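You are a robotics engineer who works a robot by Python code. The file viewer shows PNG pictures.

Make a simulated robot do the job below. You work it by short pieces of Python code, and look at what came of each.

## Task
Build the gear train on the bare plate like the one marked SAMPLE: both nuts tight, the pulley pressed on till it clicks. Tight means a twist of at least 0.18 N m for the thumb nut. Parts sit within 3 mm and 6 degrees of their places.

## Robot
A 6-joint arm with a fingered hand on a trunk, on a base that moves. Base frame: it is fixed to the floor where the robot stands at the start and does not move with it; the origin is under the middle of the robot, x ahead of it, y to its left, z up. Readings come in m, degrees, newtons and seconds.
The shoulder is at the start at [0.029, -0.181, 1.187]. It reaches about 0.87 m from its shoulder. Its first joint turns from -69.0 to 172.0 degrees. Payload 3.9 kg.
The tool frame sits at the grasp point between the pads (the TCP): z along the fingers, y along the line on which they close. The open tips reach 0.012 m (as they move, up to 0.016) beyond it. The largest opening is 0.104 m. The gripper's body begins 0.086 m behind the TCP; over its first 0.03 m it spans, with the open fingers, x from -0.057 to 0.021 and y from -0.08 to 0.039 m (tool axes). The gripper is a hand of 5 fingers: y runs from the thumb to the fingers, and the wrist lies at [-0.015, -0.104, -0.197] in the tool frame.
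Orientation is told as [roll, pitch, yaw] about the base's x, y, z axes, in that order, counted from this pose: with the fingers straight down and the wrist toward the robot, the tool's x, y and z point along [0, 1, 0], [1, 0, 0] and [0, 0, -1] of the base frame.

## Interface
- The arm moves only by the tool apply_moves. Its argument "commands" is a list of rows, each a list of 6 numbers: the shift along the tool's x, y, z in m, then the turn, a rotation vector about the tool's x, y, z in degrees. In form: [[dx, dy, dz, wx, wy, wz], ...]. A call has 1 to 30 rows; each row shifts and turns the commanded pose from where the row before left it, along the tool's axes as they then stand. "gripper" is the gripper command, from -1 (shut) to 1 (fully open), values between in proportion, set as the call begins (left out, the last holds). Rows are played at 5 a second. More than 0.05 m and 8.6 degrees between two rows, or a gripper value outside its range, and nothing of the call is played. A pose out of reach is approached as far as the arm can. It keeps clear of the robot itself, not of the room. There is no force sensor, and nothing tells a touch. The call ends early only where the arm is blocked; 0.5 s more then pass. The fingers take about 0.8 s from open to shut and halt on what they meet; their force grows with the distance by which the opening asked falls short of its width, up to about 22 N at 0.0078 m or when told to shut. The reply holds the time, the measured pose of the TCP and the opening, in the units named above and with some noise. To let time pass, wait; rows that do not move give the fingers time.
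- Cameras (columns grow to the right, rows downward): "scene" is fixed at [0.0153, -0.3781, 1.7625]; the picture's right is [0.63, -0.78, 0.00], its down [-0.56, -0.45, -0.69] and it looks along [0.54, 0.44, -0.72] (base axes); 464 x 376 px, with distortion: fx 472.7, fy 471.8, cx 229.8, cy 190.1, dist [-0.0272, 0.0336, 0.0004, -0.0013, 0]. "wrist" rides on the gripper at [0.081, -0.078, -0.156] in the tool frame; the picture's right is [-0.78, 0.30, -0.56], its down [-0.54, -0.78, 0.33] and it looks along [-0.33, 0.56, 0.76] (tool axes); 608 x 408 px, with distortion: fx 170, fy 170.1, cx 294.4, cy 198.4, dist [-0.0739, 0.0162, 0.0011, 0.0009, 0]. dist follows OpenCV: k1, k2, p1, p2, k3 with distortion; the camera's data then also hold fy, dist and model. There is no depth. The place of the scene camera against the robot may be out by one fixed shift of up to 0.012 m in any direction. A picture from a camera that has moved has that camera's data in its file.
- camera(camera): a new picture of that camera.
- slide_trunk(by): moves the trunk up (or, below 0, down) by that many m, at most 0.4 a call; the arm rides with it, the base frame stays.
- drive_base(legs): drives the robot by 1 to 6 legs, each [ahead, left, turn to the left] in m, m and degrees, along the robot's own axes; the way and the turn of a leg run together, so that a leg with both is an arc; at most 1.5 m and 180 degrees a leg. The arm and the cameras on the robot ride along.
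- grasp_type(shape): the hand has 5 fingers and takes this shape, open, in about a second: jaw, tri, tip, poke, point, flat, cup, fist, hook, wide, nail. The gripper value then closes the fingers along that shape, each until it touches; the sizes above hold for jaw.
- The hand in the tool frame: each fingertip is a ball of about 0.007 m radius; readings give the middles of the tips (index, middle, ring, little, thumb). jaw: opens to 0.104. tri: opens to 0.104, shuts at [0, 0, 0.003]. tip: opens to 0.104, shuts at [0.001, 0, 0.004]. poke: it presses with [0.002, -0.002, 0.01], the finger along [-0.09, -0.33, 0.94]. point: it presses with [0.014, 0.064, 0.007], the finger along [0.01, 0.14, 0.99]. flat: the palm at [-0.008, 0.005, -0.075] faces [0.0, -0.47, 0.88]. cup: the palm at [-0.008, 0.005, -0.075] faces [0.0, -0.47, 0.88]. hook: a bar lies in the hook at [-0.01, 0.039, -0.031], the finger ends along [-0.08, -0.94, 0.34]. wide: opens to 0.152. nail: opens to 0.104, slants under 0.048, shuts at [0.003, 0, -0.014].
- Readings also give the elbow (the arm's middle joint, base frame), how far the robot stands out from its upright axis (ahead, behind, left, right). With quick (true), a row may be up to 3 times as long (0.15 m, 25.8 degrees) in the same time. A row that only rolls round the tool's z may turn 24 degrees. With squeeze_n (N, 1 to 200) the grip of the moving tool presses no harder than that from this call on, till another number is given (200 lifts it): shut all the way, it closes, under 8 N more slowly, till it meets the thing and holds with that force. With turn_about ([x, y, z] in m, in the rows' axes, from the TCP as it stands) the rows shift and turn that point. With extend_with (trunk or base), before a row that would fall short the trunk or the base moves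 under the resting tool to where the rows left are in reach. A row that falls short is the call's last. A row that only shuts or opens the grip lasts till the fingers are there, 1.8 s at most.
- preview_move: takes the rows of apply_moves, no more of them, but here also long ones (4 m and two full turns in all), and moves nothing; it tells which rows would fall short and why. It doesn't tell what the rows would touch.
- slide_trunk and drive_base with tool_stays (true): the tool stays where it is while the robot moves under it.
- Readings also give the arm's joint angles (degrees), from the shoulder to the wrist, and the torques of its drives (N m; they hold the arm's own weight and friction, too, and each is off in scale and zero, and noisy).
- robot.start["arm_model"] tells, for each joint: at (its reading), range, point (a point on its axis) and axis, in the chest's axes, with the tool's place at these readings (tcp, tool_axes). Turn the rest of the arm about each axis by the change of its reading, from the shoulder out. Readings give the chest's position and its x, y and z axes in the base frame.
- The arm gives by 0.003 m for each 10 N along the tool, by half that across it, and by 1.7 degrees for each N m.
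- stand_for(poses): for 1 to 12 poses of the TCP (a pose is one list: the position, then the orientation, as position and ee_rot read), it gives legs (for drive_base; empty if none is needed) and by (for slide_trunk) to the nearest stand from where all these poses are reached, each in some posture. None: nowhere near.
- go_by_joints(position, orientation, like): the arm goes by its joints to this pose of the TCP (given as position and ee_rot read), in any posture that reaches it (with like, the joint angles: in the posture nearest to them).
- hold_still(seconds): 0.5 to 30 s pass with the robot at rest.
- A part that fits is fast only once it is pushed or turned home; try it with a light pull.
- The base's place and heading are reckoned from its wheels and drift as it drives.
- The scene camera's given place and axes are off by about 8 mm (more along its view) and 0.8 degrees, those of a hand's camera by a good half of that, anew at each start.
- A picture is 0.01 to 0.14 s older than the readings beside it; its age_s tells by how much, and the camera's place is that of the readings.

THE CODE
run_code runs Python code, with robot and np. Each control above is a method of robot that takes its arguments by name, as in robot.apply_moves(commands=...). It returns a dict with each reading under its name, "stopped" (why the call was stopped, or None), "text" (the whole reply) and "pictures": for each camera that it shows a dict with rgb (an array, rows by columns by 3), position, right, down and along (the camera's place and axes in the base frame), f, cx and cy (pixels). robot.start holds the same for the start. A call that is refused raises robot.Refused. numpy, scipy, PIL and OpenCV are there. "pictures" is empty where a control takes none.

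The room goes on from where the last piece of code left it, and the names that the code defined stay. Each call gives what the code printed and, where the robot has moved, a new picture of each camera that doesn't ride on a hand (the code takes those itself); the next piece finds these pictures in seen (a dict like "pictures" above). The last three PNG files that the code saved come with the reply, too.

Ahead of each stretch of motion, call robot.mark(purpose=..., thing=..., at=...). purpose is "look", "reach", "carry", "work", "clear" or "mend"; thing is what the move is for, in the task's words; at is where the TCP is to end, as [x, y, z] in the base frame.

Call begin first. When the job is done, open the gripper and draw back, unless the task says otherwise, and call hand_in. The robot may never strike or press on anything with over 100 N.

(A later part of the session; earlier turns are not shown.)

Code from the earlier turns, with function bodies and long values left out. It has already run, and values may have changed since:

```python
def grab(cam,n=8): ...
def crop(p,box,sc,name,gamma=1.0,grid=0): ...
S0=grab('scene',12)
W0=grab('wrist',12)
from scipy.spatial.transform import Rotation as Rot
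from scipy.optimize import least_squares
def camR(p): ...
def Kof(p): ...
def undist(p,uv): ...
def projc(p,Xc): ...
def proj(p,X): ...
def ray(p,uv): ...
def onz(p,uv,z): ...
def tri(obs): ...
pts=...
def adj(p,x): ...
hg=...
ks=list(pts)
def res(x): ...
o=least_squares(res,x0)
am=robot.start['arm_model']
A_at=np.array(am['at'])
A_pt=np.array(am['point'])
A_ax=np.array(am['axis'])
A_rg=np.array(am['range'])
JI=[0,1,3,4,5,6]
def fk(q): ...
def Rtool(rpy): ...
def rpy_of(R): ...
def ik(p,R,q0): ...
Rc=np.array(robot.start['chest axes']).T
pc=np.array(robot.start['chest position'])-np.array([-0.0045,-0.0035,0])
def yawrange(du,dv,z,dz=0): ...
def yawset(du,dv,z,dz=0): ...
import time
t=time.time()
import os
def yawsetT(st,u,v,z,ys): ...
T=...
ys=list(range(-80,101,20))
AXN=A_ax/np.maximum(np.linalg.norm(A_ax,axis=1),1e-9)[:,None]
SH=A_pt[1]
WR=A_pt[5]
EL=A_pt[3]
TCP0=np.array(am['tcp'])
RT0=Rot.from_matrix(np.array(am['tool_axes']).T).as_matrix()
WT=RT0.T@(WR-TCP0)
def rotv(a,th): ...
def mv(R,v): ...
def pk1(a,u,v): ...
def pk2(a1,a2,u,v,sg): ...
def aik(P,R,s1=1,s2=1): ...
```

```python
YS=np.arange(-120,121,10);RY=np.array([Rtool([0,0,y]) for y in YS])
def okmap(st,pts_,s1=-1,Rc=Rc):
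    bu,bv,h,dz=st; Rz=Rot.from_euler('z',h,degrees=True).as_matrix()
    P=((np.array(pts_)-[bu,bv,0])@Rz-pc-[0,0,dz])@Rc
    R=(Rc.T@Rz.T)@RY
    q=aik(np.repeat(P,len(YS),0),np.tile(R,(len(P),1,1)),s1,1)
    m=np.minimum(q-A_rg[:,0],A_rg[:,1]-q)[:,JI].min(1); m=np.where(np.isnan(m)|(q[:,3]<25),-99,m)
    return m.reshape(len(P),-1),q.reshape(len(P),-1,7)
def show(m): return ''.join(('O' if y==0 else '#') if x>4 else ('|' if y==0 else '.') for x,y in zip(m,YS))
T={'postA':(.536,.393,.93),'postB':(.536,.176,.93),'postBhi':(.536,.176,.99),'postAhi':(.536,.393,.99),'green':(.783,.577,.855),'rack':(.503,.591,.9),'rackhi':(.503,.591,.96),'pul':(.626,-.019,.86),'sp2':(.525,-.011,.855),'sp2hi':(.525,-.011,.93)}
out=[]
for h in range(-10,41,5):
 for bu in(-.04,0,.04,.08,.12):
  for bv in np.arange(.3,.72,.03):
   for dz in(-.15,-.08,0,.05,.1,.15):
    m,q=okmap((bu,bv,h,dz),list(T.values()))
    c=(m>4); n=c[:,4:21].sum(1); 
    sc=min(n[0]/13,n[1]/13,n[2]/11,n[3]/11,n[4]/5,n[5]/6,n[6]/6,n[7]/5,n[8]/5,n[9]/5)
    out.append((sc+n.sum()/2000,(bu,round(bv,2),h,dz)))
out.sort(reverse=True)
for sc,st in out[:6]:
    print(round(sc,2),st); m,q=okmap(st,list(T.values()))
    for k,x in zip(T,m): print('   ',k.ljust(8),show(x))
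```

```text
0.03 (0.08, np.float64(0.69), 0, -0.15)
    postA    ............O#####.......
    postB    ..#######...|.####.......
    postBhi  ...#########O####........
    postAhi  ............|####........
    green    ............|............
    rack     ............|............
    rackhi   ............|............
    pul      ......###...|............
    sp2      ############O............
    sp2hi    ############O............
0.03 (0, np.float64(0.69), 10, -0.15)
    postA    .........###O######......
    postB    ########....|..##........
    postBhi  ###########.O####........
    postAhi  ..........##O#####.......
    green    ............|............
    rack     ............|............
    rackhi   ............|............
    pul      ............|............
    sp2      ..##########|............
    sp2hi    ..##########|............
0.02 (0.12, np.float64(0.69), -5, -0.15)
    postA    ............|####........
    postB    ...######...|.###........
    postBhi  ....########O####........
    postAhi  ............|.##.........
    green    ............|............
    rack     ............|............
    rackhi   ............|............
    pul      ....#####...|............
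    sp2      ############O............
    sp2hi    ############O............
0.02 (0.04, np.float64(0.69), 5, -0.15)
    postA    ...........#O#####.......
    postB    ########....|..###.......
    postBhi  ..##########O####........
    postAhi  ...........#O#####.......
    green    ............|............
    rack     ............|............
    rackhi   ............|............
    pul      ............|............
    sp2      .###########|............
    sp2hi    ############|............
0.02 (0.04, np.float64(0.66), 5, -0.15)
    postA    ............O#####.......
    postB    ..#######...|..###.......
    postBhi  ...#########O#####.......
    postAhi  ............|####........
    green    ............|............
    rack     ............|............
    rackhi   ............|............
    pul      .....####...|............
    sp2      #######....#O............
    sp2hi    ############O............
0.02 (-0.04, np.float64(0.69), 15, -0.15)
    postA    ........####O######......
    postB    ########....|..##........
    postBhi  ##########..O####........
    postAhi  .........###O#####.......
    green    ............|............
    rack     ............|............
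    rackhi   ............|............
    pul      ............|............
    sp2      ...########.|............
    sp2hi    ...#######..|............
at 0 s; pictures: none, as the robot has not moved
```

```python
out=[]
for h in range(-10,41,5):
 for bu in(-.08,-.04,0,.04,.08,.12):
  for bv in np.arange(.3,.72,.03):
   for dz in(-.15,-.08,0,.05,.1,.15):
    m,q=okmap((bu,bv,h,dz),list(T.values()),1)
    c=(m>4); n=c[:,4:21].sum(1); 
    sc=min(n[0]/13,n[1]/13,n[2]/11,n[3]/11,n[4]/5,n[5]/6,n[6]/6,n[7]/5,n[8]/5,n[9]/5)
    out.append((sc+n.sum()/2000,(bu,round(bv,2),h,dz)))
out.sort(reverse=True)
for sc,st in out[:6]:
    print(round(sc,2),st); m,q=okmap(st,list(T.values()),1)
    for k,x in zip(T,m): print('   ',k.ljust(8),show(x))
```

```text
0.65 (0.08, np.float64(0.63), 5, 0.15)
    postA    ......######O##########..
    postB    ....########O#########...
    postBhi  .....###....|....#####...
    postAhi  .........###O#########...
    green    .........###O###.........
    rack     ............|#########...
    rackhi   ............|.######.....
    pul      ......###...|............
    sp2      ############O#...........
    sp2hi    ############O##..........
0.55 (0.08, np.float64(0.6), 5, 0.15)
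    postA    .....#######O##########..
    postB    .....#######O#########...
    postBhi  ......###...|....#####...
    postAhi  .........###O#########...
    green    ..........##O###.........
    rack     ............|..######....
    rackhi   ............|...###......
    pul      ....#######.|............
    sp2      ############O##..........
    sp2hi    ############O####........
0.49 (0.04, np.float64(0.63), 10, 0.1)
    postA    .........###O##########..
    postB    .....###....|...######...
    postBhi  .....##.....|.....####...
    postAhi  ..........##O#########...
    green    .........###O###.........
    rack     ............O########....
    rackhi   ............O#######.....
    pul      ......###...|............
    sp2      ############O#...........
    sp2hi    #######.....O##..........
0.45 (0.12, np.float64(0.66), 0, 0.15)
    postA    .....#######O#########...
    postB    ....########O#########...
    postBhi  .....###....|...#####....
    postAhi  ............O#########...
    green    .......#####O#####.......
    rack     ............|.#######....
    rackhi   ............|...###......
    pul      ......##....|............
    sp2      ############O............
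    sp2hi    ############O##..........
0.4 (0.04, np.float64(0.57), 15, 0.15)
    postA    .......#####O###########.
    postB    .....####...|....#######.
    postBhi  .....##.....|......####..
    postAhi  ..........##O###########.
    green    ............O#...........
    rack     ............O##########..
    rackhi   ............|########....
    pul      ....########|............
    sp2      ############O###.........
    sp2hi    #####.......|.###........
0.4 (0.12, np.float64(0.66), 5, 0.15)
    postA    .......#####O##########..
    postB    ....####....|...#######..
    postBhi  ....##......|......###...
    postAhi  ............|.#########..
    green    ......######O######......
    rack     ............|#########...
    rackhi   ............|....####....
    pul      .....####...|............
    sp2      ############O............
    sp2hi    #######....#O##..........
at 0 s; pictures: none, as the robot has not moved
```

```python
HT=-22.2; nT=np.array([np.cos(np.radians(HT)),np.sin(np.radians(HT)),0]); tT=np.array([-nT[1],nT[0],0])
def uv2(u,v,z): return u*nT+v*tT+[0,0,z]
def pose(u,v,z,y): return [*map(float,uv2(u,v,z)),0,0,y+HT]
L=[pose(.536,.393,.93,0),pose(.536,.393,.93,80),pose(.536,.176,.93,-20),pose(.536,.176,.93,80),pose(.536,.176,.97,50),pose(.783,.577,.855,0),pose(.503,.591,.9,45),pose(.503,.591,.95,45),pose(.626,-.019,.86,-45),pose(.525,-.011,.855,-20),pose(.536,.284,.96,0)]
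print(robot.stand_for(poses=L))
for dz in(.08,.12,.15):
  for st in[(.08,.6,5,dz),(.1,.62,5,dz),(.1,.62,0,dz)]:
    print(st); m,q=okmap(st,list(T.values()),1)
    print('  '.join(k+' '+show(x)[3:-2] for k,x in zip(T,m)))
```

```text
{'stopped': None, 'text': 'legs: None\nby: None', 'legs': None, 'by': None, 'pictures': {}}
(0.08, 0.6, 5, 0.08)
postA .......##O#########.  postB ...###...|....#####.  postBhi ...##....|.....####.  postAhi .........|.########.  green .....####O#####.....  rack .........|...###....  rackhi .........|..........  pul #########O..........  sp2 #########O####......  sp2hi ###......|.####.....
(0.1, 0.62, 5, 0.08)
postA .........|.#########  postB ..##.....|.....####.  postBhi ..#......|......###.  postAhi .........|..#######.  green ...######O######....  rack .........|...###....  rackhi .........|..........  pul #########O..........  sp2 #####...#O###.......  sp2hi ##.......|..##......
(0.1, 0.62, 0, 0.08)
postA ......#..O########..  postB ...####..|..######..  postBhi ....##...|....####..  postAhi .........|.#######..  green ....#####O#####.....  rack .........|...##.....  rackhi .........|..........  pul #########|..........  sp2 #########O###.......  sp2hi #####....O####......
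(0.08, 0.6, 5, 0.12)
postA ....#####O#########.  postB ..#####..|..#######.  postBhi ...##....|.....####.  postAhi .........|#########.  green ......###O####......  rack .........|..#####...  rackhi .........|...#......  pul #########|..........  sp2 #########O###.......  sp2hi ####.....|####......
(0.1, 0.62, 5, 0.12)
postA .....####O##########  postB ..###....|....######  postBhi ..##.....|......###.  postAhi .........|.#########  green ....#####O#####.....  rack .........|..#####...  rackhi .........|..........  pul #########|..........  sp2 #########O##........  sp2hi ###......|####......
(0.1, 0.62, 0, 0.12)
postA ..#######O#########.  postB ..#######O#########.  postBhi ...####..|...#####..  postAhi .........|########..  green .....####O####......  rack .........|...###....  rackhi .........|..........  pul ########.|..........  sp2 #########O##........  sp2hi #########O####......
(0.08, 0.6, 5, 0.15)
postA ..#######O##########  postB ..#######O#########.  postBhi ...###...|....#####.  postAhi ......###O#########.  green .......##O###.......  rack .........|..######..  rackhi .........|...###....  pul .#######.|..........  sp2 #########O##........  sp2hi #########O####......
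(0.1, 0.62, 5, 0.15)
postA ...######O##########  postB .######..|..########  postBhi ..##.....|.....####.  postAhi .........|##########  green .....####O#####.....  rack .........|.#######..  rackhi .........|..####....  pul .#######.|..........  sp2 #########O##........  sp2hi #####...#O###.......
(0.1, 0.62, 0, 0.15)
postA .########O#########.  postB ..#######O#########.  postBhi ...#####.|..######..  postAhi ....#####O#########.  green ......###O###.......  rack .........|...#####..  rackhi .........|...##.....  pul .######..|..........  sp2 #########O#.........  sp2hi #########O###.......
at 0 s; pictures: scene
```

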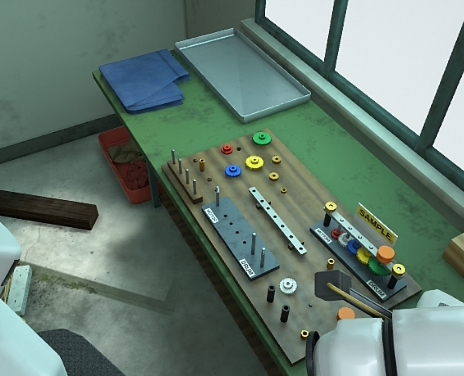

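```python
for name,idx in[('plate',[0,1,2,3,4,10]),('plate+rack',[0,1,3,4,6,7]),('plate+green',[0,1,3,4,5]),('plate+right',[0,1,3,4,8,9]),('green+pul',[5,8]),('rack+pul',[6,7,8]),('A',[0]),('rack',[6,7]),('green',[5])]:
    r=robot.stand_for(poses=[L[i] for i in idx]); print(name,r['legs'],r['by'])
cur=robot.start
def row_to(p0,R0_,p1,R1): return [*map(float,R0_.T@(np.array(p1)-p0)),*map(float,Rot.from_matrix(R0_.T@R1).as_rotvec(degrees=True))]
st=(.08,.6,5,.15)
for nm,(u,v,z,y) in {'rack':(.503,.591,.9,50),'rackhi':(.503,.591,.95,50),'green':(.783,.577,.855,0),'pul':(.626,-.019,.86,-45),'B':(.536,.176,.93,0)}.items():
    p=Rot.from_euler('z',-st[2],degrees=True).apply([u-st[0],v-st[1],z-st[3]])
    r=robot.preview_move(commands=[row_to(np.array(cur['position']),Rtool(cur['ee_rot']),p,Rtool([0,0,y-st[2]]))]); print(nm,r['text'])
```

```text
plate [[0.0, 0.15, 0.0], [0.0, 0.0, 15.0]] 0.0
plate+rack [[0.075, 0.45, 0.0]] -0.1
plate+green [[0.225, 0.525, 0.0], [0.0, 0.0, -15.0]] -0.1
plate+right [[0.0, 0.075, 0.0], [0.0, 0.0, 15.0]] -0.1
green+pul [[0.3, 0.525, 0.0], [0.0, 0.0, -15.0]] -0.1
rack+pul [[0.15, 0.45, 0.0]] 0.0
A [[0.0, 0.075, 0.0], [0.0, 0.0, 15.0]] -0.1
rack [[0.075, 0.15, 0.0], [0.0, 0.0, 30.0]] 0.0
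green [[0.3, 0.3, 0.0]] -0.1
rack would fall short: row 1 (row 1: the arm can't take that pose from this posture; short by 0.597 m and 45.0 degrees; another posture of the arm reaches the last pose; with extend_with the robot looks for a place from which the rows are in reach)
fingertips at the last pose, as now bent (base frame): [[0.457, 0.0, 0.747], [0.47, -0.011, 0.746], [0.482, -0.023, 0.75], [0.491, -0.035, 0.769], [0.378, -0.087, 0.749]]
rackhi would fall short: row 1 (row 1: the arm can't take that pose from this posture; short by 0.557 m and 44.0 degrees; another posture of the arm reaches the last pose; with extend_with the robot looks for a place from which the rows are in reach)
fingertips at the last pose, as now bent (base frame): [[0.457, 0.0, 0.797], [0.47, -0.011, 0.796], [0.482, -0.023, 0.8], [0.491, -0.035, 0.819], [0.378, -0.087, 0.799]]
green would fall short: row 1 (row 1: joint 2 at its end (1 is at the shoulder); short by 0.372 m and 2.0 degrees; another posture of the arm reaches the last pose; with extend_with the robot looks for a place from which the rows are in reach)
fingertips at the last pose, as now bent (base frame): [[0.756, -0.082, 0.702], [0.756, -0.099, 0.701], [0.754, -0.116, 0.705], [0.751, -0.131, 0.724], [0.639, -0.078, 0.703]]
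pul would fall short: row 1 (row 1: the arm can't take that pose from this posture; short by 0.616 m and 49.0 degrees; another posture of the arm reaches the last pose; with extend_with the robot looks for a place from which the rows are in reach)
fingertips at the last pose, as now bent (base frame): [[0.531, -0.704, 0.708], [0.519, -0.716, 0.707], [0.506, -0.727, 0.711], [0.493, -0.735, 0.73], [0.451, -0.618, 0.709]]
B would fall short: row 1 (row 1: the arm can't take that pose from this posture; short by 0.474 m and 5.0 degrees; another posture of the arm reaches the last pose; with extend_with the robot looks for a place from which the rows are in reach)
fingertips at the last pose, as now bent (base frame): [[0.475, -0.46, 0.778], [0.475, -0.477, 0.777], [0.473, -0.494, 0.781], [0.47, -0.509, 0.8], [0.358, -0.456, 0.779]]
at 0 s; pictures: scene
```

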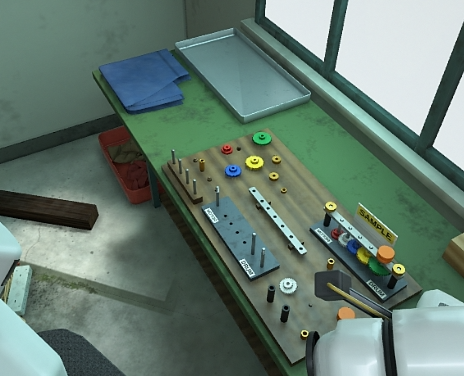

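```python
robot.mark(purpose='reach',thing='shafts in the rack',at=[0.338,-0.39,1.40])
r=robot.slide_trunk(by=0.15); print(r['text'])
W1=grab('wrist',8); S1=grab('scene',8)
crop(W1,(0,0,608,408),2,'a.png',0.8)
```

```text
time_s: 2.4
position: [0.3368, -0.3907, 1.3942]
ee_rot: [0.2, -0.1, 0.0]
finger_gap: 0.1038
shape: jaw
fingertips: [[0.0057, 0.0584, 0.0029], [-0.0112, 0.0591, 0.0034], [-0.0286, 0.0586, -0.0003], [-0.0431, 0.0575, -0.0194], [-0.0006, -0.0594, 0.0024]]
joint angles: [35.7, 114.1, 0.0, 124.8, 109.3, -75.4, 32.5]
joint torques: [2.51, 9.24, 1.56, -4.18, -1.44, 0.76, -0.01]
elbow: [-0.0419, -0.4852, 1.4653]
trunk travel left (down, up): [-0.444, 0.014]
robot x, y, heading: [-0.0045, -0.0035, 0.1]
stands out: [0.414, 0.284, 0.284, 0.568]
chest position: [-0.0305, -0.005, 1.3394]
chest axes: [[1.0, 0.0, -0.0007], [0.0, 1.0, 0.0041], [0.0007, -0.0041, 1.0]]
at 2 s; pictures: scene, a.png
```

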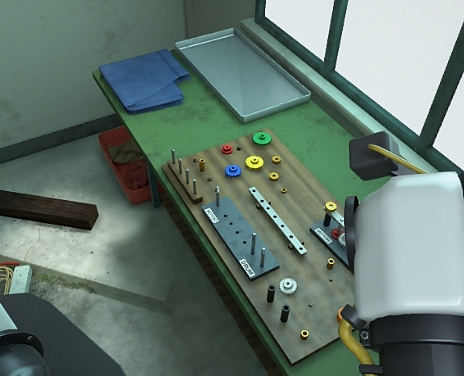

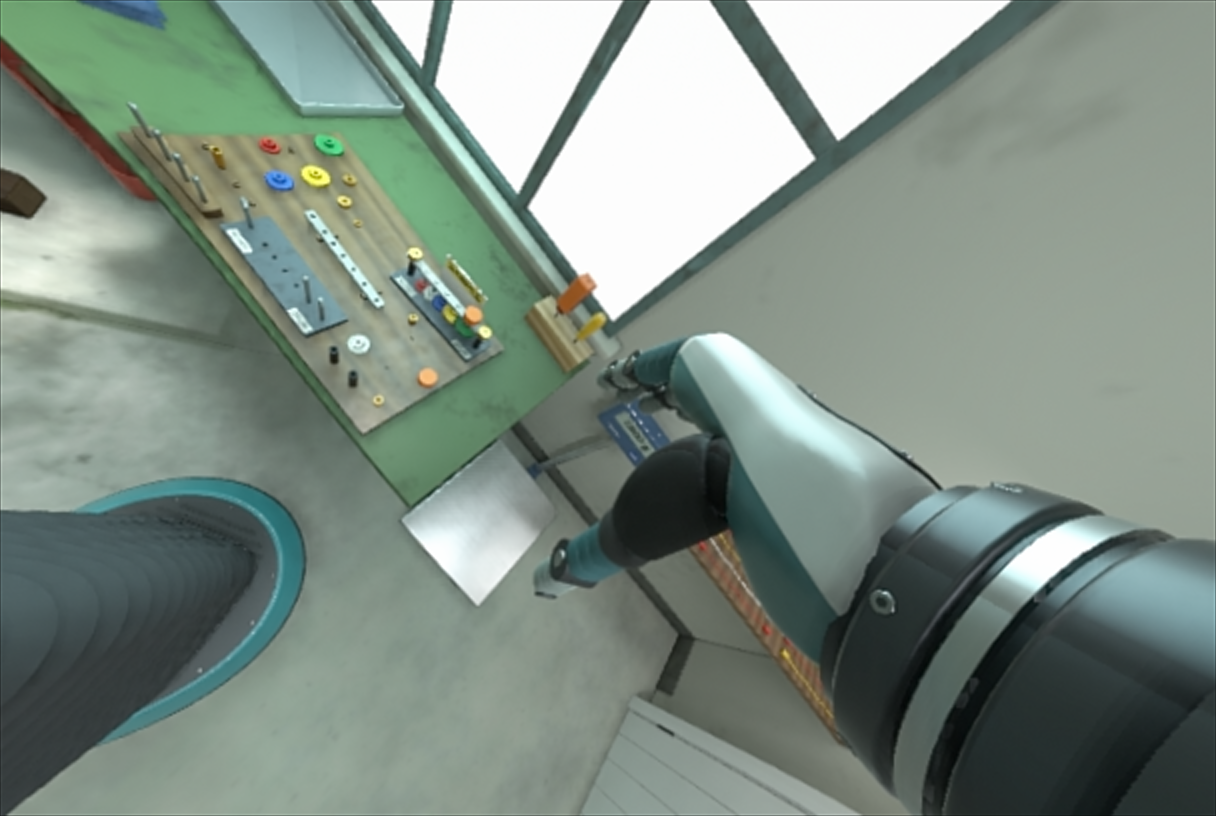

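```python
crop(W1,(55,45,195,165),8,'a.png',0.7,10)
crop(W1,(140,110,260,225),8,'b.png',0.7,10)
Rc=np.array(r['chest axes']).T; pc=np.array(r['chest position'])-np.array([-0.0045,-0.0035,0])
```

```text
at 2 s; pictures: a.png, b.png
```

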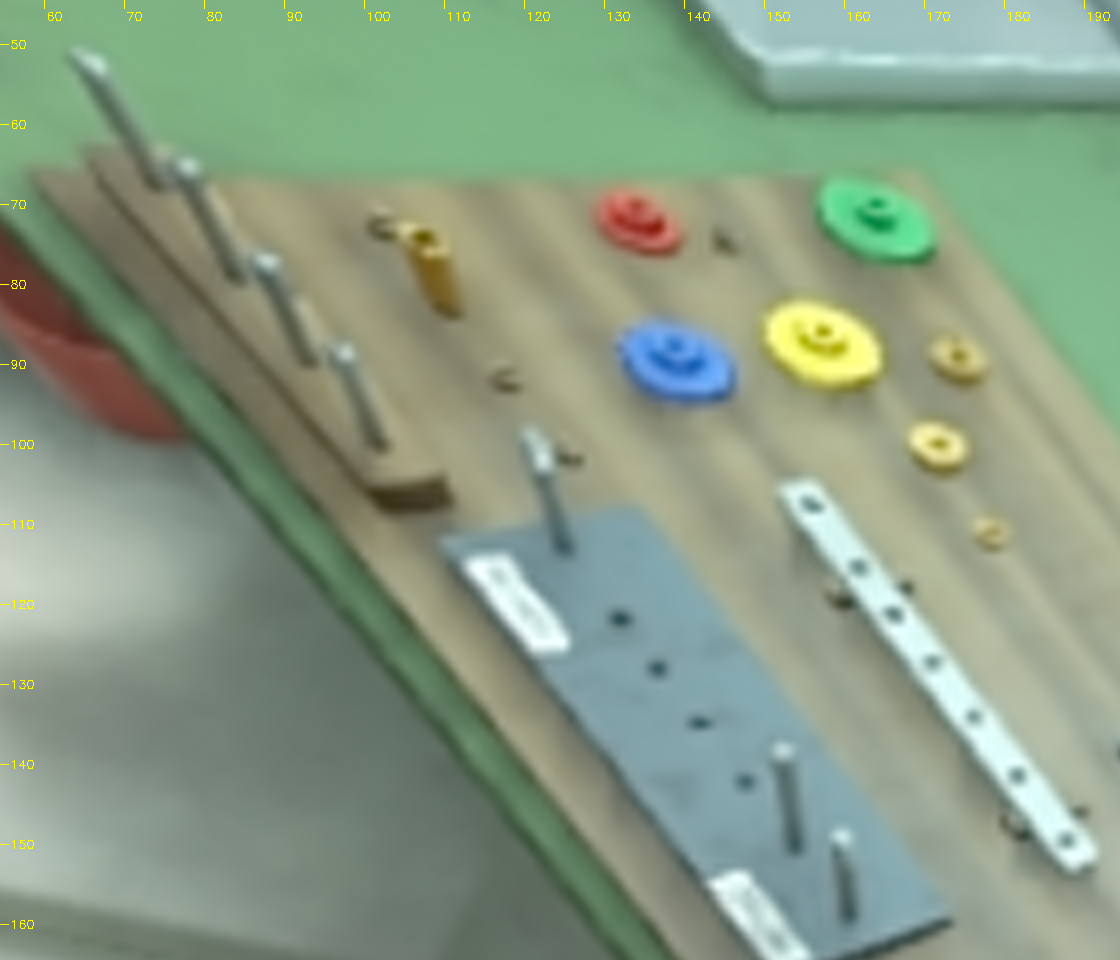

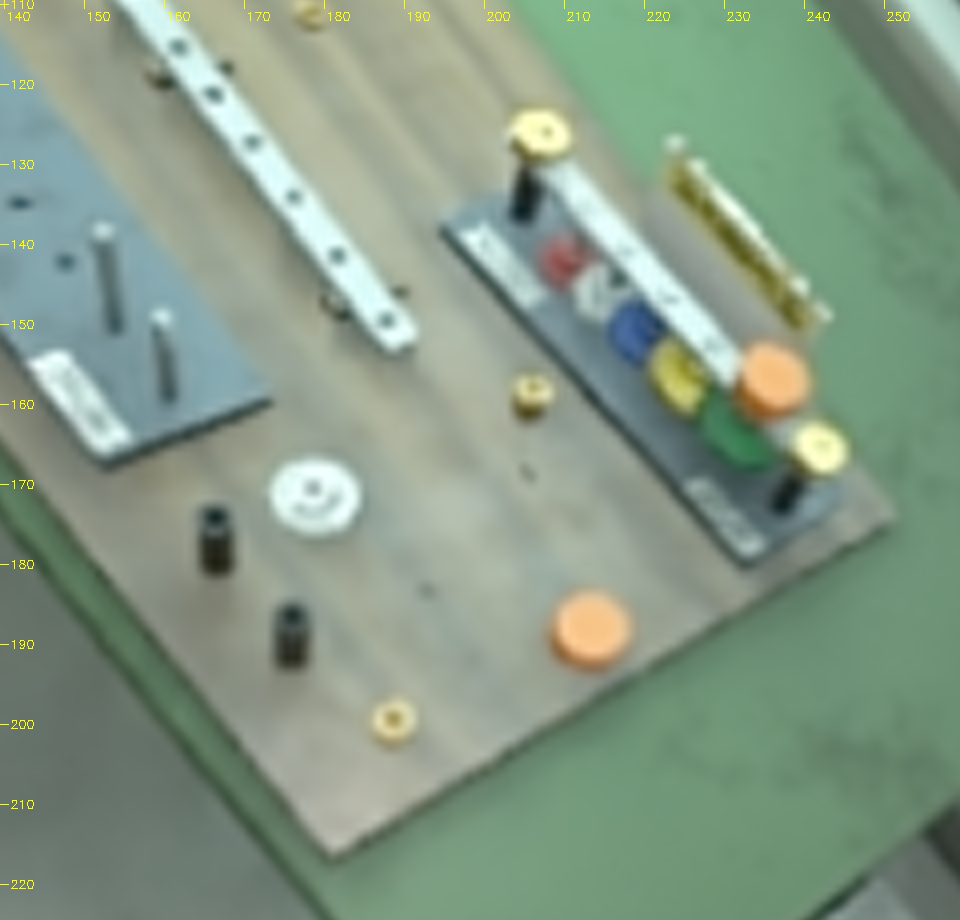

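```python
w1={'h1':(131.4,121.4),'h2':(136.1,127.5),'h3':(141.5,134.3),'h4':(147.2,141.7),'drumtop':(151.9,137.9),'postBtop':(159.2,148.7),'postAtop':(120.3,98.3),'b0':(155.5,106.9),'b6':(187.3,149),'white':(178.2,170),'sl1':(165.8,173.6),'sl2':(175.5,185.7),'sp2':(188.2,198.9),'sp3':(205.6,157.4),'sp1':(177.8,110.3),'sp4':(106.9,73.6),'red':(133.4,69.8),'blue':(138.3,87),'yel':(156.8,85.3),'green':(163.7,69.6),'n1':(173.8,88.4),'n2':(171.4,99.4),'bc':(180.7,216.5),'sn1':(206.8,125.3),'sn2':(241.6,164.9),'pul':(213,187.4)}
def res(x):
    a=adj(S0,x[:6]); b=adj(W0,x[6:12]); c=adj(W1,x[6:12]+x[-6:]); z=x[12]; X=x[13:-6].reshape(-1,3)
    r=[(proj(a,X)-np.array([pts[k][0] for k in ks])).ravel()/.3,(proj(b,X)-np.array([pts[k][1] for k in ks])).ravel()/.3,(proj(c,X)-np.array([w1[k] for k in ks])).ravel()/.3,x[:3]/.009,x[3:6]/.01,x[6:9]/.004,x[9:12]/.006,x[-6:-3]/.0005,x[-3:]/.001,[(X[i,2]-z-hg[k][0])/hg[k][1] for i,k in enumerate(ks)]]
    return np.concatenate(r)
o=least_squares(res,np.r_[o.x,np.zeros(6)]); print(o.cost,o.x[:13],o.x[-6:]); C=np.linalg.inv(o.jac.T@o.jac); print(np.sqrt(np.diag(C))[:13])
M0={k:X for k,X in zip(ks,o.x[13:-6].reshape(-1,3))}
Sa=adj(S0,o.x[:6]); zb=o.x[12]
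for k,X in M0.items(): print(k,X,round(X@nT,3),round(X@tT,3),round(X[2]-zb,4))
print('edge u',onz(Sa,[(93,72),(200,250),(285,376)],zb-.01)@nT)
rk=onz(Sa,[(172.2,149.3),(179,158.6),(186.2,168.8),(193.6,179.4)],zb+.06);print(rk@nT,rk@tT)
```

```text
17.02454491473781 [ 0.0033  0.0038  0.0014 -0.0095 -0.0047 -0.0061 -0.0007 -0.0008 -0.0003 -0.0034  0.0028  0.0025  0.8412] [-0.0001 -0.0006 -0.     -0.0015  0.0003  0.0009]
[0.0046 0.0045 0.0049 0.0044 0.0046 0.0052 0.0037 0.0037 0.0037 0.0037 0.0038 0.0051 0.0066]
h1 [0.6308 0.1227 0.8491] 0.538 0.352 0.0079
h2 [0.6199 0.0958 0.8492] 0.538 0.323 0.008
h3 [0.6078 0.0658 0.8492] 0.538 0.291 0.0079
h4 [0.5944 0.033  0.8491] 0.538 0.255 0.0079
drumtop [ 0.5822 -0.001   0.9201] 0.539 0.219 0.0789
postBtop [ 0.564  -0.0413  0.9172] 0.538 0.175 0.076
postAtop [0.6457 0.1599 0.9191] 0.537 0.392 0.0779
b0 [0.7428 0.1157 0.8559] 0.644 0.388 0.0147
b6 [ 0.6602 -0.086   0.8564] 0.644 0.17 0.0152
white [ 0.5611 -0.1159  0.8538] 0.563 0.105 0.0126
sl1 [ 0.5116 -0.1035  0.8846] 0.513 0.097 0.0434
sl2 [ 0.4916 -0.1544  0.8827] 0.513 0.043 0.0415
sp2 [ 0.4828 -0.2111  0.8531] 0.527 -0.013 0.0119
sp3 [ 0.6714 -0.1617  0.8607] 0.683 0.104 0.0195
sp1 [0.804  0.0602 0.8471] 0.722 0.36 0.0059
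sp4 [0.7327 0.2898 0.8712] 0.569 0.545 0.03
red [0.8388 0.2861 0.8514] 0.669 0.582 0.0102
blue [0.7788 0.2159 0.8534] 0.639 0.494 0.0122
yel [0.844  0.1886 0.8539] 0.71 0.494 0.0126
green [0.9448 0.2357 0.8542] 0.786 0.575 0.013
n1 [0.8919 0.1456 0.8485] 0.771 0.472 0.0073
n2 [0.8312 0.1118 0.8484] 0.727 0.418 0.0072
bc [ 0.4158 -0.2257  0.8413] 0.47 -0.052 0.0001
sn1 [ 0.7718 -0.0909  0.9173] 0.749 0.207 0.0761
sn2 [ 0.7076 -0.2999  0.9152] 0.768 -0.01 0.074
pul [ 0.5743 -0.2573  0.8572] 0.629 -0.021 0.016
edge u [0.4549 0.4388 0.4483]
[0.5039 0.5044 0.5043 0.504 ] [0.5905 0.5471 0.5018 0.4568]
at 2 s; pictures: none, as the robot has not moved
```

```python
T={'postA':(.538,.392,.92),'postB':(.538,.175,.92),'postBhi':(.538,.175,.97),'postAhi':(.538,.392,.97),'mid':(.538,.28,.95),'green':(.786,.575,.852),'rack':(.504,.591,.895),'rackhi':(.504,.591,.935),'pul':(.629,-.021,.852),'sp2':(.527,-.013,.85),'sp2hi':(.527,-.013,.93)}
out=[]
for h in np.arange(-10,21,2.5):
 for bu in(.04,.06,.08,.1,.12):
  for bv in np.arange(.5,.72,.02):
    m,q=okmap((bu,bv,h,0),list(T.values()),1)
    c=(m>4); n=c[:,4:21].sum(1); 
    sc=min(n[0]/14,n[1]/14,n[2]/10,n[3]/10,n[4]/14,n[5]/6,n[6]/6,n[7]/5,n[8]/6,n[9]/6,n[10]/6)
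    out.append((sc+n.sum()/2000,(bu,round(bv,2),h,0)))
out.sort(reverse=True)
for sc,st in out[:4]:
    print(round(sc,2),st); m,q=okmap(st,list(T.values()),1)
    for k,x,qq in zip(T,m,q): print('   ',k.ljust(8),show(x),qq[np.argmax(x)].round(0),YS[np.argmax(x)],x.max().round(0))
```

```text
0.96 (0.1, np.float64(0.6), np.float64(5.0), 0)
    postA    .....#######O##########.. [  7.  37.   0. 114.  63. -83. -37.] 60 30.0
    postB    .....#######O##########.. [  1.  63.   0.  90.  92. -62. -53.] 50 53.0
    postBhi  ......####..|...######... [ -3.  73.   0.  96.  99. -58. -49.] 50 48.0
    postAhi  .......#####O#########... [ 10.  42.   0. 119.  67. -85. -30.] 60 25.0
    mid      .......#####O##########.. [  4.  58.   0. 106.  84. -71. -44.] 60 38.0
    green    ..........##O###......... [ 60.  -2.   0.  26.  18. -49. -31.] 30 21.0
    rack     ............|..######.... [  5.  -5.   0. 121.  25. -98. -47.] 60 17.0
    rackhi   ............|..#####..... [   5.   -9.    0.  128.   18. -102.  -39.] 50 13.0
    pul      ....#######.|............ [ 34.  44.   0.  47.  18. -54.  33.] -50 45.0
    sp2      ############O##.......... [ -0.  61.   0.  67.  70. -38.  -9.] -10 65.0
    sp2hi    ############O####........ [ -3.  72.   0.  69.  98. -45. -37.] 10 63.0
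0.89 (0.12, np.float64(0.62), np.float64(2.5), 0)
    postA    .....#######O##########.. [  6.  39.   0. 115.  65. -82. -38.] 60 29.0
    postB    ....########O#########... [  3.  63.   0.  89.  93. -65. -56.] 50 50.0
    postBhi  .....#####..|...######... [ -1.  72.   0.  94. 100. -61. -52.] 50 50.0
    postAhi  .......#####O#########... [ 12.  41.   0. 116.  74. -90. -42.] 70 25.0
    mid      .......#####O##########.. [  4.  58.   0. 106.  85. -72. -46.] 60 38.0
    green    .........###O####........ [ 56.  -1.   0.  34.  24. -58. -45.] 40 22.0
    rack     ............|..######.... [ -0.  -7.   0. 126.  20. -96. -43.] 50 16.0
    rackhi   ............|..#####..... [   2.   -8.    0.  131.   19. -103.  -41.] 50 12.0
    pul      .....#####..|............ [ 37.  44.   0.  44.  19. -52.  29.] -50 42.0
    sp2      ############O#........... [  0.  60.   0.  69.  60. -39.   6.] -20 66.0
    sp2hi    ############O###......... [  4.  69.   0.  65.  95. -51. -42.] 10 63.0
0.86 (0.12, np.float64(0.6), np.float64(2.5), 0)
    postA    ....########O#########... [  7.  35.   0. 116.  62. -85. -37.] 60 28.0
    postB    .....#######O#########... [  1.  62.   0.  93.  91. -63. -52.] 50 51.0
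    postBhi  ......####..|...######... [ -2.  72.   0.  98.  98. -59. -48.] 50 46.0
    postAhi  ......######O#########... [  9.  39.   0. 122.  66. -87. -30.] 60 22.0
    mid      .......#####O##########.. [  4.  56.   0. 109.  82. -73. -43.] 60 35.0
    green    .........###O####........ [ 58.  -3.   0.  30.  23. -55. -44.] 40 20.0
    rack     ............|...#####.... [   2.  -10.    0.  123.   22. -100.  -51.] 60 13.0
    rackhi   ............|...####..... [   2.  -14.    0.  130.   14. -103.  -45.] 50 9.0
    pul      ....#######.|............ [ 31.  44.   0.  53.  18. -57.  34.] -50 51.0
    sp2      ############O##.......... [ -1.  61.   0.  70.  69. -39.  -8.] -10 65.0
    sp2hi    .###########O####........ [ -3.  72.   0.  72.  96. -45. -36.] 10 63.0
0.85 (0.12, np.float64(0.6), np.float64(5.0), 0)
    postA    .....#######O##########.. [  7.  38.   0. 114.  69. -86. -45.] 70 29.0
    postB    .....#######|.#########.. [ -7.  69.   0.  94.  97. -55. -53.] 50 50.0
    postBhi  .....####...|....######.. [ -4.  74.   0.  95. 106. -61. -61.] 60 49.0
    postAhi  .......###..O##########.. [  9.  43.   0. 119.  74. -87. -38.] 70 25.0
    mid      .......#####O##########.. [  4.  59.   0. 106.  89. -75. -54.] 70 38.0
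    green    .........###O####........ [ 53.  -1.   0.  40.  23. -60. -41.] 40 22.0
    rack     ............|..######.... [  2.  -6.   0. 124.  24. -99. -48.] 60 16.0
    rackhi   ............|...####..... [   1.  -10.    0.  132.   17. -102.  -41.] 50 12.0
    pul      ...#########|............ [ 26.  47.   0.  56.  21. -57.  38.] -50 54.0
    sp2      ############O##.......... [ -3.  63.   0.  65.  86. -38. -29.] 0 63.0
    sp2hi    .######.....O####........ [ -4.  73.   0.  65. 108. -49. -54.] 20 56.0
at 2 s; pictures: none, as the robot has not moved
```

```python
st=(.105,.61,4,0)
def relpose(u,v,z,y):
    p=Rot.from_euler('z',-st[2],degrees=True).apply([u-st[0],v-st[1],z])+[-0.0045,-0.0035,0]; return [*map(float,p),0,0,y-st[2]]
for nm,a in {'rack':(.504,.591,.895,50),'rackhi':(.504,.591,.935,50),'rack40':(.504,.591,.92,40),'green':(.786,.575,.852,0),'green-':(.786,.575,.852,-20),'pul':(.629,-.021,.852,-45),'B':(.538,.175,.92,0),'Bhi':(.538,.175,.97,50),'A':(.538,.392,.92,-30),'A2':(.538,.392,.92,90),'mid':(.538,.28,.95,0),'sp4':(.569,.545,.86,30)}.items():
    r=robot.stand_for(poses=[relpose(*a)]); print(nm,r['legs'],r['by'])
```

```text
rack [] 0.0
rackhi [] 0.0
rack40 [] -0.1
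green [[0.075, 0.075, 0.0]] -0.1
green- [] -0.3
pul [[0.075, -0.075, 0.0]] -0.1
B [] 0.0
Bhi [] 0.0
A [[0.0, -0.075, 0.0]] 0.0
A2 [] 0.0
mid [] 0.0
sp4 [] 0.0
at 2 s; pictures: scene
```

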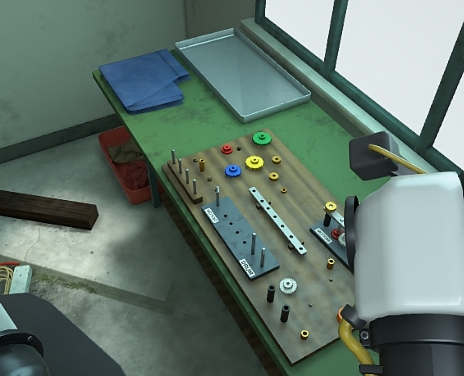

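```python
def test(st_,a):
    global st; st=st_
    r=robot.stand_for(poses=[relpose(*a)]); return '#' if (r['legs']==[] and r['by']==0) else ('t' if r['legs']==[] else '.')
for s_ in[(.105,.61,4,0),(.12,.59,5,0)]:
  for nm,a,ys in[('green',(.786,.575,.852),range(-30,61,15)),('pul',(.629,-.021,.852),range(-90,-10,15)),('rack',(.504,.591,.93),range(20,90,10)),('A',(.538,.392,.92),range(-45,106,15)),('B',(.538,.175,.92),range(-60,106,15)),('red',(.669,.582,.85),range(-30,61,15))]:
    print(s_,nm,[(y,test(s_,(*a,y))) for y in ys])
```

```text
(0.105, 0.61, 4, 0) green [(-30, '.'), (-15, '.'), (0, '.'), (15, 't'), (30, '.'), (45, '.'), (60, '.')]
(0.105, 0.61, 4, 0) pul [(-90, '.'), (-75, '.'), (-60, '.'), (-45, '.'), (-30, '.'), (-15, '.')]
(0.105, 0.61, 4, 0) rack [(20, '.'), (30, '.'), (40, 't'), (50, '#'), (60, '#'), (70, '#'), (80, '#')]
(0.105, 0.61, 4, 0) A [(-45, '.'), (-30, '.'), (-15, 't'), (0, '#'), (15, '#'), (30, '#'), (45, '#'), (60, '#'), (75, '#'), (90, '#'), (105, '#')]
(0.105, 0.61, 4, 0) B [(-60, '#'), (-45, '#'), (-30, '#'), (-15, '#'), (0, '#'), (15, '#'), (30, '#'), (45, 't'), (60, 't'), (75, 't'), (90, '.'), (105, '.')]
(0.105, 0.61, 4, 0) red [(-30, '.'), (-15, '.'), (0, '.'), (15, '.'), (30, 't'), (45, 't'), (60, '.')]
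(0.12, 0.59, 5, 0) green [(-30, 't'), (-15, '.'), (0, '.'), (15, 't'), (30, '.'), (45, '.'), (60, '.')]
(0.12, 0.59, 5, 0) pul [(-90, '.'), (-75, 't'), (-60, '.'), (-45, '.'), (-30, '.'), (-15, '.')]
(0.12, 0.59, 5, 0) rack [(20, '.'), (30, '.'), (40, '.'), (50, 't'), (60, '#'), (70, '#'), (80, '#')]
(0.12, 0.59, 5, 0) A [(-45, '#'), (-30, '.'), (-15, 't'), (0, 't'), (15, '#'), (30, '#'), (45, '#'), (60, '#'), (75, '#'), (90, '#'), (105, '#')]
(0.12, 0.59, 5, 0) B [(-60, '#'), (-45, '#'), (-30, '#'), (-15, '#'), (0, '#'), (15, '#'), (30, '#'), (45, '#'), (60, 't'), (75, 't'), (90, 't'), (105, '.')]
(0.12, 0.59, 5, 0) red [(-30, '.'), (-15, '.'), (0, '.'), (15, '.'), (30, '.'), (45, 't'), (60, 't')]
at 2 s; pictures: scene
```

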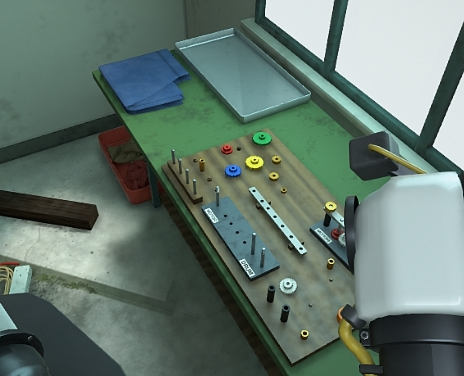

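```python
curp=np.array([0.3368,-0.3907,1.3942]);curR=Rtool([0.2,-0.1,0])
def test2(st_,a):
    global st; st=st_
    P=relpose(*a); t=robot.preview_move(commands=[row_to(curp,curR,P[:3],Rtool(P[3:]))])['text']
    return '#' if ('another posture' in t or 'would fall short' not in t) else t.split('\n')[0][60:]
for s_ in[(.105,.61,4,0)]:
  for nm,a,ys in[('green',(.786,.575,.852),range(-30,61,30)),('pul',(.629,-.021,.852),range(-75,-10,30)),('rack',(.504,.591,.93),range(30,90,20)),('A',(.538,.392,.92),range(-45,106,45)),('B',(.538,.175,.92),range(0,106,30)),('red',(.669,.582,.85),range(-30,61,30))]:
    for y in ys: print(nm,y,test2(s_,(*a,y)))
```

```text
green -30 the shoulder); short by 0.413 m and 20.0 degrees; the last pose is in reach with the trunk moved by -0.15 m; with extend_with the robot looks for a place from which the rows are in reach)
green 0 #
green 30 the shoulder); short by 0.336 m and 12.0 degrees; the last pose is in reach with the trunk moved by -0.1 m; with extend_with the robot looks for a place from which the rows are in reach)
green 60  from this posture; short by 0.364 m and 29.0 degrees; the last pose is in reach with the trunk moved by -0.2 m; with extend_with the robot looks for a place from which the rows are in reach)
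pul -75  from this posture; short by 0.606 m and 77.0 degrees; the last pose is in reach with the trunk moved by -0.1 m; with extend_with the robot looks for a place from which the rows are in reach)
pul -45 #
pul -15  from this posture; short by 0.607 m and 19.0 degrees; the last pose is in reach with the trunk moved by -0.15 m; with extend_with the robot looks for a place from which the rows are in reach)
rack 30  from this posture; short by 0.538 m and 24.0 degrees; no clear posture reaches the last pose from here; it does with the base 0.071 m ahead and 0.071 to the left; it does with the tool turned by [5.0, 14.0, 0.0] degrees about the base axes; with extend_with the robot looks for a place from which the rows are in reach)
rack 50 #
rack 70 #
A -45  from this posture; short by 0.472 m and 47.0 degrees; no clear posture reaches the last pose from here; it does with the base 0.071 m ahead and 0.071 to the left; it does with the tool turned by [11.0, 10.0, 0.0] degrees about the base axes; with extend_with the robot looks for a place from which the rows are in reach)
A 0 #
A 45 #
A 90 #
B 0 #
B 30 #
B 60 #
B 90 #
red -30 the shoulder); short by 0.353 m and 18.0 degrees; no clear posture reaches the last pose from here; it does with the base 0.071 m ahead and 0.071 to the left; it does with the tool turned by [8.0, 12.0, 0.0] degrees about the base axes; with extend_with the robot looks for a place from which the rows are in reach)
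red 0 the shoulder); short by 0.306 m and 2.0 degrees; no clear posture reaches the last pose from here; it does with the base 0.0 m ahead and 0.1 to the left; it does with the tool turned by [23.0, 20.0, 0.0] degrees about the base axes; with extend_with the robot looks for a place from which the rows are in reach)
red 30 #
red 60 #
at 2 s; pictures: scene
```

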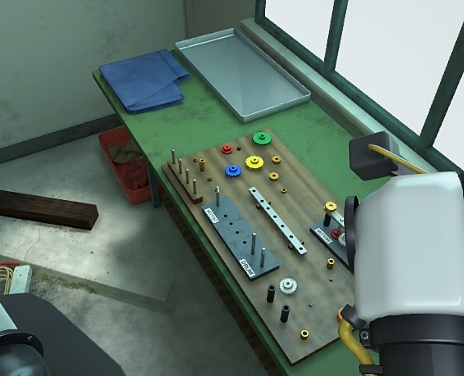

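```python
tgt=uv2(.11,.615,0)[:2]; th=np.radians(HT+4-0.1); d=tgt-np.array([-0.0045,-0.0035])
a=-th/2-np.radians(.1); leg=np.array([[np.cos(a),-np.sin(a)],[np.sin(a),np.cos(a)]])@d/np.sinc(th/2/np.pi)
print(tgt,leg)
robot.mark(purpose='reach',thing='shafts in the rack',at=[0.54,0.06,1.39])
r=robot.drive_base(legs=[[float(leg[0]),float(leg[1]),float(np.degrees(th))]]); print(r['text'])
W2=grab('wrist',8); S2=grab('scene',12)
crop(W2,(0,0,608,408),2,'a.png',0.8)
```

```text
[0.3342 0.5278] [0.252  0.5805]
time_s: 6.6
position: [0.5367, 0.0615, 1.3952]
ee_rot: [0.1, -0.1, -18.5]
finger_gap: 0.1038
shape: jaw
fingertips: [[0.0057, 0.0584, 0.0029], [-0.0112, 0.0591, 0.0034], [-0.0286, 0.0586, -0.0003], [-0.0431, 0.0575, -0.0194], [-0.0006, -0.0594, 0.0024]]
joint angles: [35.7, 114.2, 0.0, 124.6, 109.5, -75.4, 32.3]
joint torques: [3.15, 9.08, 1.93, -4.08, -1.59, 0.75, -0.06]
elbow: [0.1423, 0.0933, 1.4697]
trunk travel left (down, up): [-0.443, 0.014]
robot x, y, heading: [0.3402, 0.5397, -18.7]
stands out: [0.414, 0.313, 0.291, 0.567]
chest position: [0.311, 0.5443, 1.3396]
chest axes: [[0.9483, -0.3173, -0.0005], [0.3173, 0.9483, 0.0037], [-0.0007, -0.0036, 1.0]]
at 7 s; pictures: scene, a.png
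```

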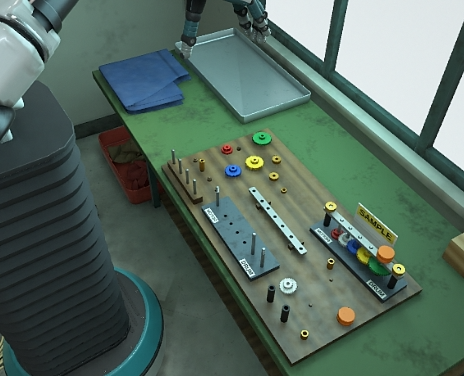

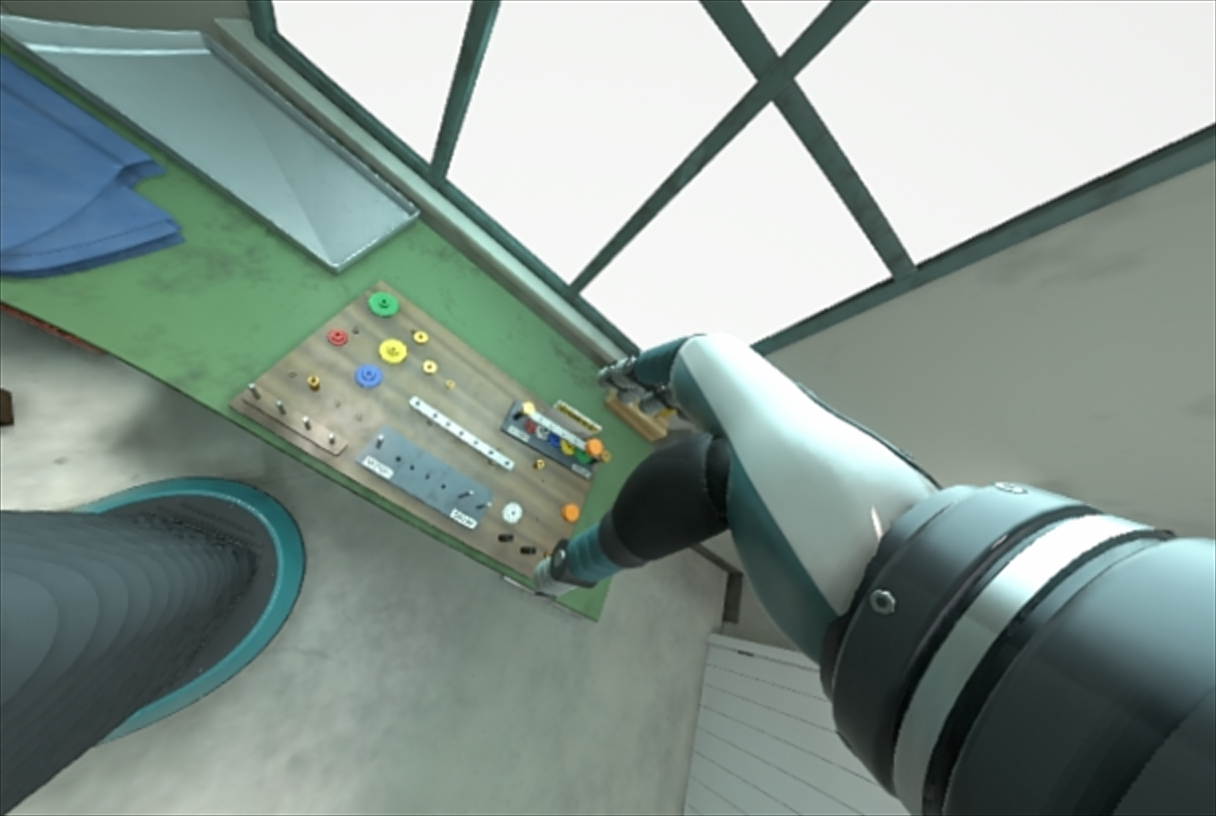

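```python
LAST=r
def setchest(r):
    global Rc,pcw
    Rc=Rot.from_matrix(np.array(r['chest axes']).T).as_matrix(); pcw=np.array(r['chest position'])
setchest(r)
def qof(p,R):
    q=aik(((np.array(p)-pcw)@Rc)[None],(Rc.T@R)[None],1,1)[0]; m=np.minimum(q-A_rg[:,0],A_rg[:,1]-q)[JI].min(); return q.round(0),round(float(m),0)
def RT(yaw,pitch=0,roll=0): return Rtool([roll,pitch,yaw+HT])
for nm,p,R in[('P1',uv2(.62,.2,.99),RT(-10,-20)),('P1b',uv2(.65,.17,.985),RT(-10,-25)),('P2',uv2(.53,.32,.96),RT(30)),('P3',uv2(.504,.457,.93),RT(60)),('P4',uv2(.504,.591,.935),RT(60))]:
    print(nm,p,rpy_of(R),qof(p,R))
ps=[robot.camera(camera='wrist')['pictures']['wrist'] for i in range(20)]
print(np.std([p['position'] for p in ps],0)*1000,np.degrees(np.std([p['along'] for p in ps],0)))
print(robot.camera(camera='wrist')['text'])
```

```text
P1 [ 0.6496 -0.0491  0.99  ] [ -0.  -20.  -32.2] (array([-13.,  67.,   0., 115.,  20., -46.,  56.]), 29.0)
P1b [ 0.666  -0.0882  0.985 ] [  0.  -25.  -32.2] (array([ -7.,  60.,   0., 106.,  20., -39.,  47.]), 38.0)
P2 [0.6116 0.096  0.96  ] [0.  0.  7.8] (array([-12.,  66.,   0., 123.,  60., -55.,   4.]), 21.0)
P3 [0.6393 0.2327 0.93  ] [ 0.   0.  37.8] (array([ -1.,  32.,   0., 125.,  58., -86., -32.]), 19.0)
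P4 [0.6899 0.3568 0.935 ] [ 0.   0.  37.8] (array([   2.,   -2.,    0.,  127.,   29., -105.,  -43.]), 10.0)
[0. 0. 0.] [0. 0. 0.]
taken
at 7 s; pictures: none, as the robot has not moved
```

```python
p1=uv2(.63,.19,.99);R1=RT(-10,-22);q1,_=qof(p1,R1);q0=np.array(LAST['joint angles'])
path=np.array([Rc@fk(q0+(q1-q0)*s)[0]+pcw for s in np.linspace(0,1,9)]);print(np.c_[path@nT,path@tT,path[:,2]].round(3),q1)
assert path[:,2].min()>.985
robot.mark(purpose='look',thing='SAMPLE gear train and bare plate',at=p1.tolist())
r=robot.go_by_joints(position=p1.tolist(),orientation=rpy_of(R1).tolist(),like=q1.tolist()); print(r['text']); LAST=r; setchest(r)
W3=grab('wrist',16); S3=grab('scene',8)
crop(W3,(0,0,608,408),2,'a.png',0.8)
```

```text
[[0.474 0.264 1.397]
 [0.521 0.251 1.375]
 [0.563 0.239 1.346]
 [0.598 0.227 1.312]
 [0.624 0.216 1.272]
 [0.641 0.206 1.227]
 [0.649 0.197 1.179]
 [0.646 0.191 1.128]
 [0.632 0.188 1.076]] [-11.  65.   0. 112.  19. -44.  54.]
time_s: 10.6
position: [0.655, -0.0631, 0.9892]
ee_rot: [0.0, -21.9, -32.4]
finger_gap: 0.1038
shape: jaw
fingertips: [[0.0057, 0.0584, 0.0029], [-0.0112, 0.0591, 0.0034], [-0.0286, 0.0586, -0.0003], [-0.0431, 0.0575, -0.0194], [-0.0006, -0.0594, 0.0024]]
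joint angles: [-7.7, 46.7, 0.0, 104.4, 13.1, -40.4, 39.4]
joint torques: [5.94, 11.34, 1.77, 4.94, -1.51, 0.91, 0.03]
elbow: [0.2138, 0.1378, 1.1117]
trunk travel left (down, up): [-0.443, 0.014]
robot x, y, heading: [0.3402, 0.5396, -18.7]
stands out: [0.556, 0.313, 0.291, 0.532]
chest position: [0.3111, 0.5446, 1.3394]
chest axes: [[0.9483, -0.3173, -0.001], [0.3173, 0.9483, 0.0037], [-0.0002, -0.0038, 1.0]]
at 11 s; pictures: scene, a.png
```

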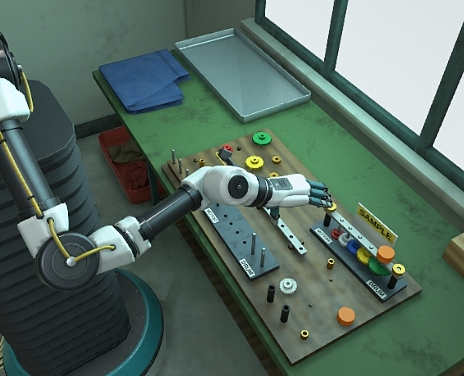

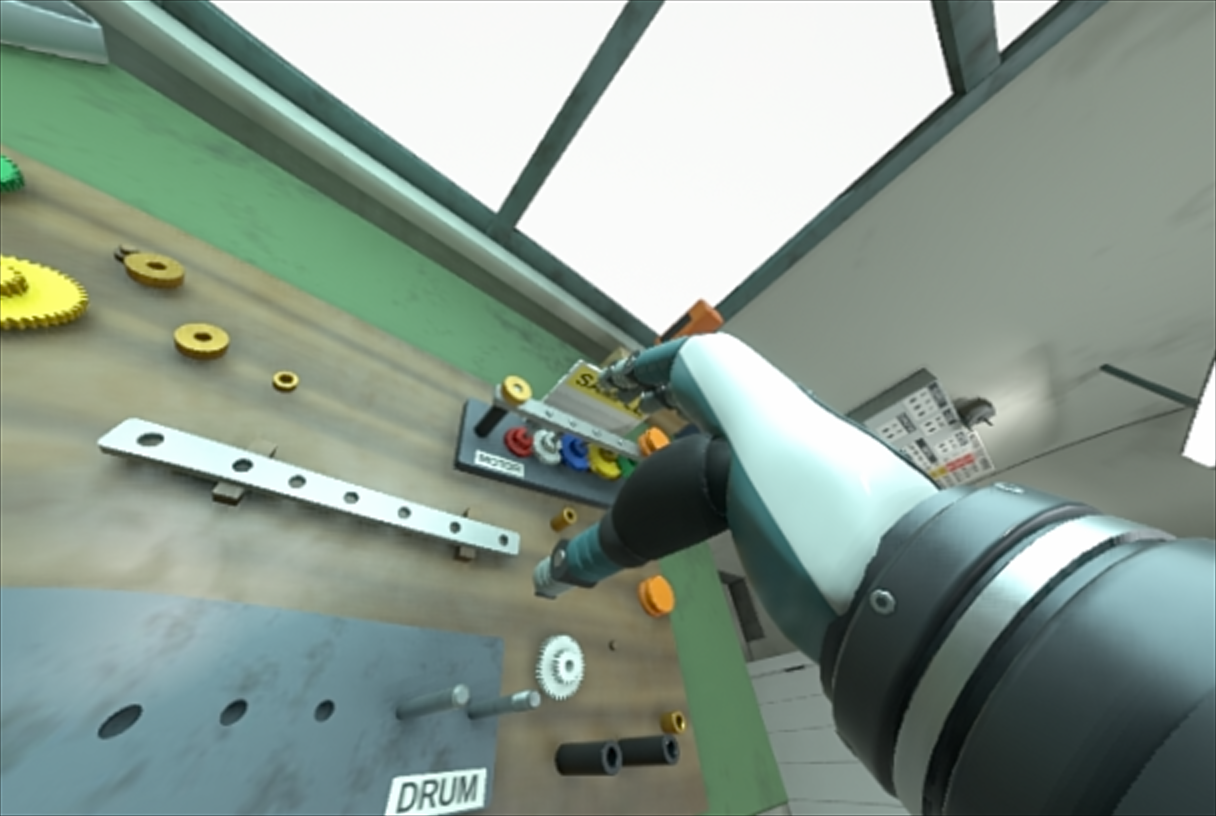

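```python
def qof(p,R,q0=None):
    q,e=ik((np.array(p)-pcw)@Rc,Rc.T@R,LAST['joint angles'] if q0 is None else q0); m=np.minimum(q-A_rg[:,0],A_rg[:,1]-q)[JI].min(); return q.round(0),round(float(m),0),round(float(e),4)
print(qof(p1,R1))
crop(W3,(220,170,345,265),9,'a.png',0.7,10)
crop(W3,(185,260,350,408),7,'b.png',0.7,10)
crop(W3,(0,70,270,290),4.5,'c.png',0.7,10)
```

```text
(array([ -8.,  47.,   0., 104.,  14., -39.,  39.]), 40.0, 0.0001)
at 11 s; pictures: a.png, b.png, c.png
```

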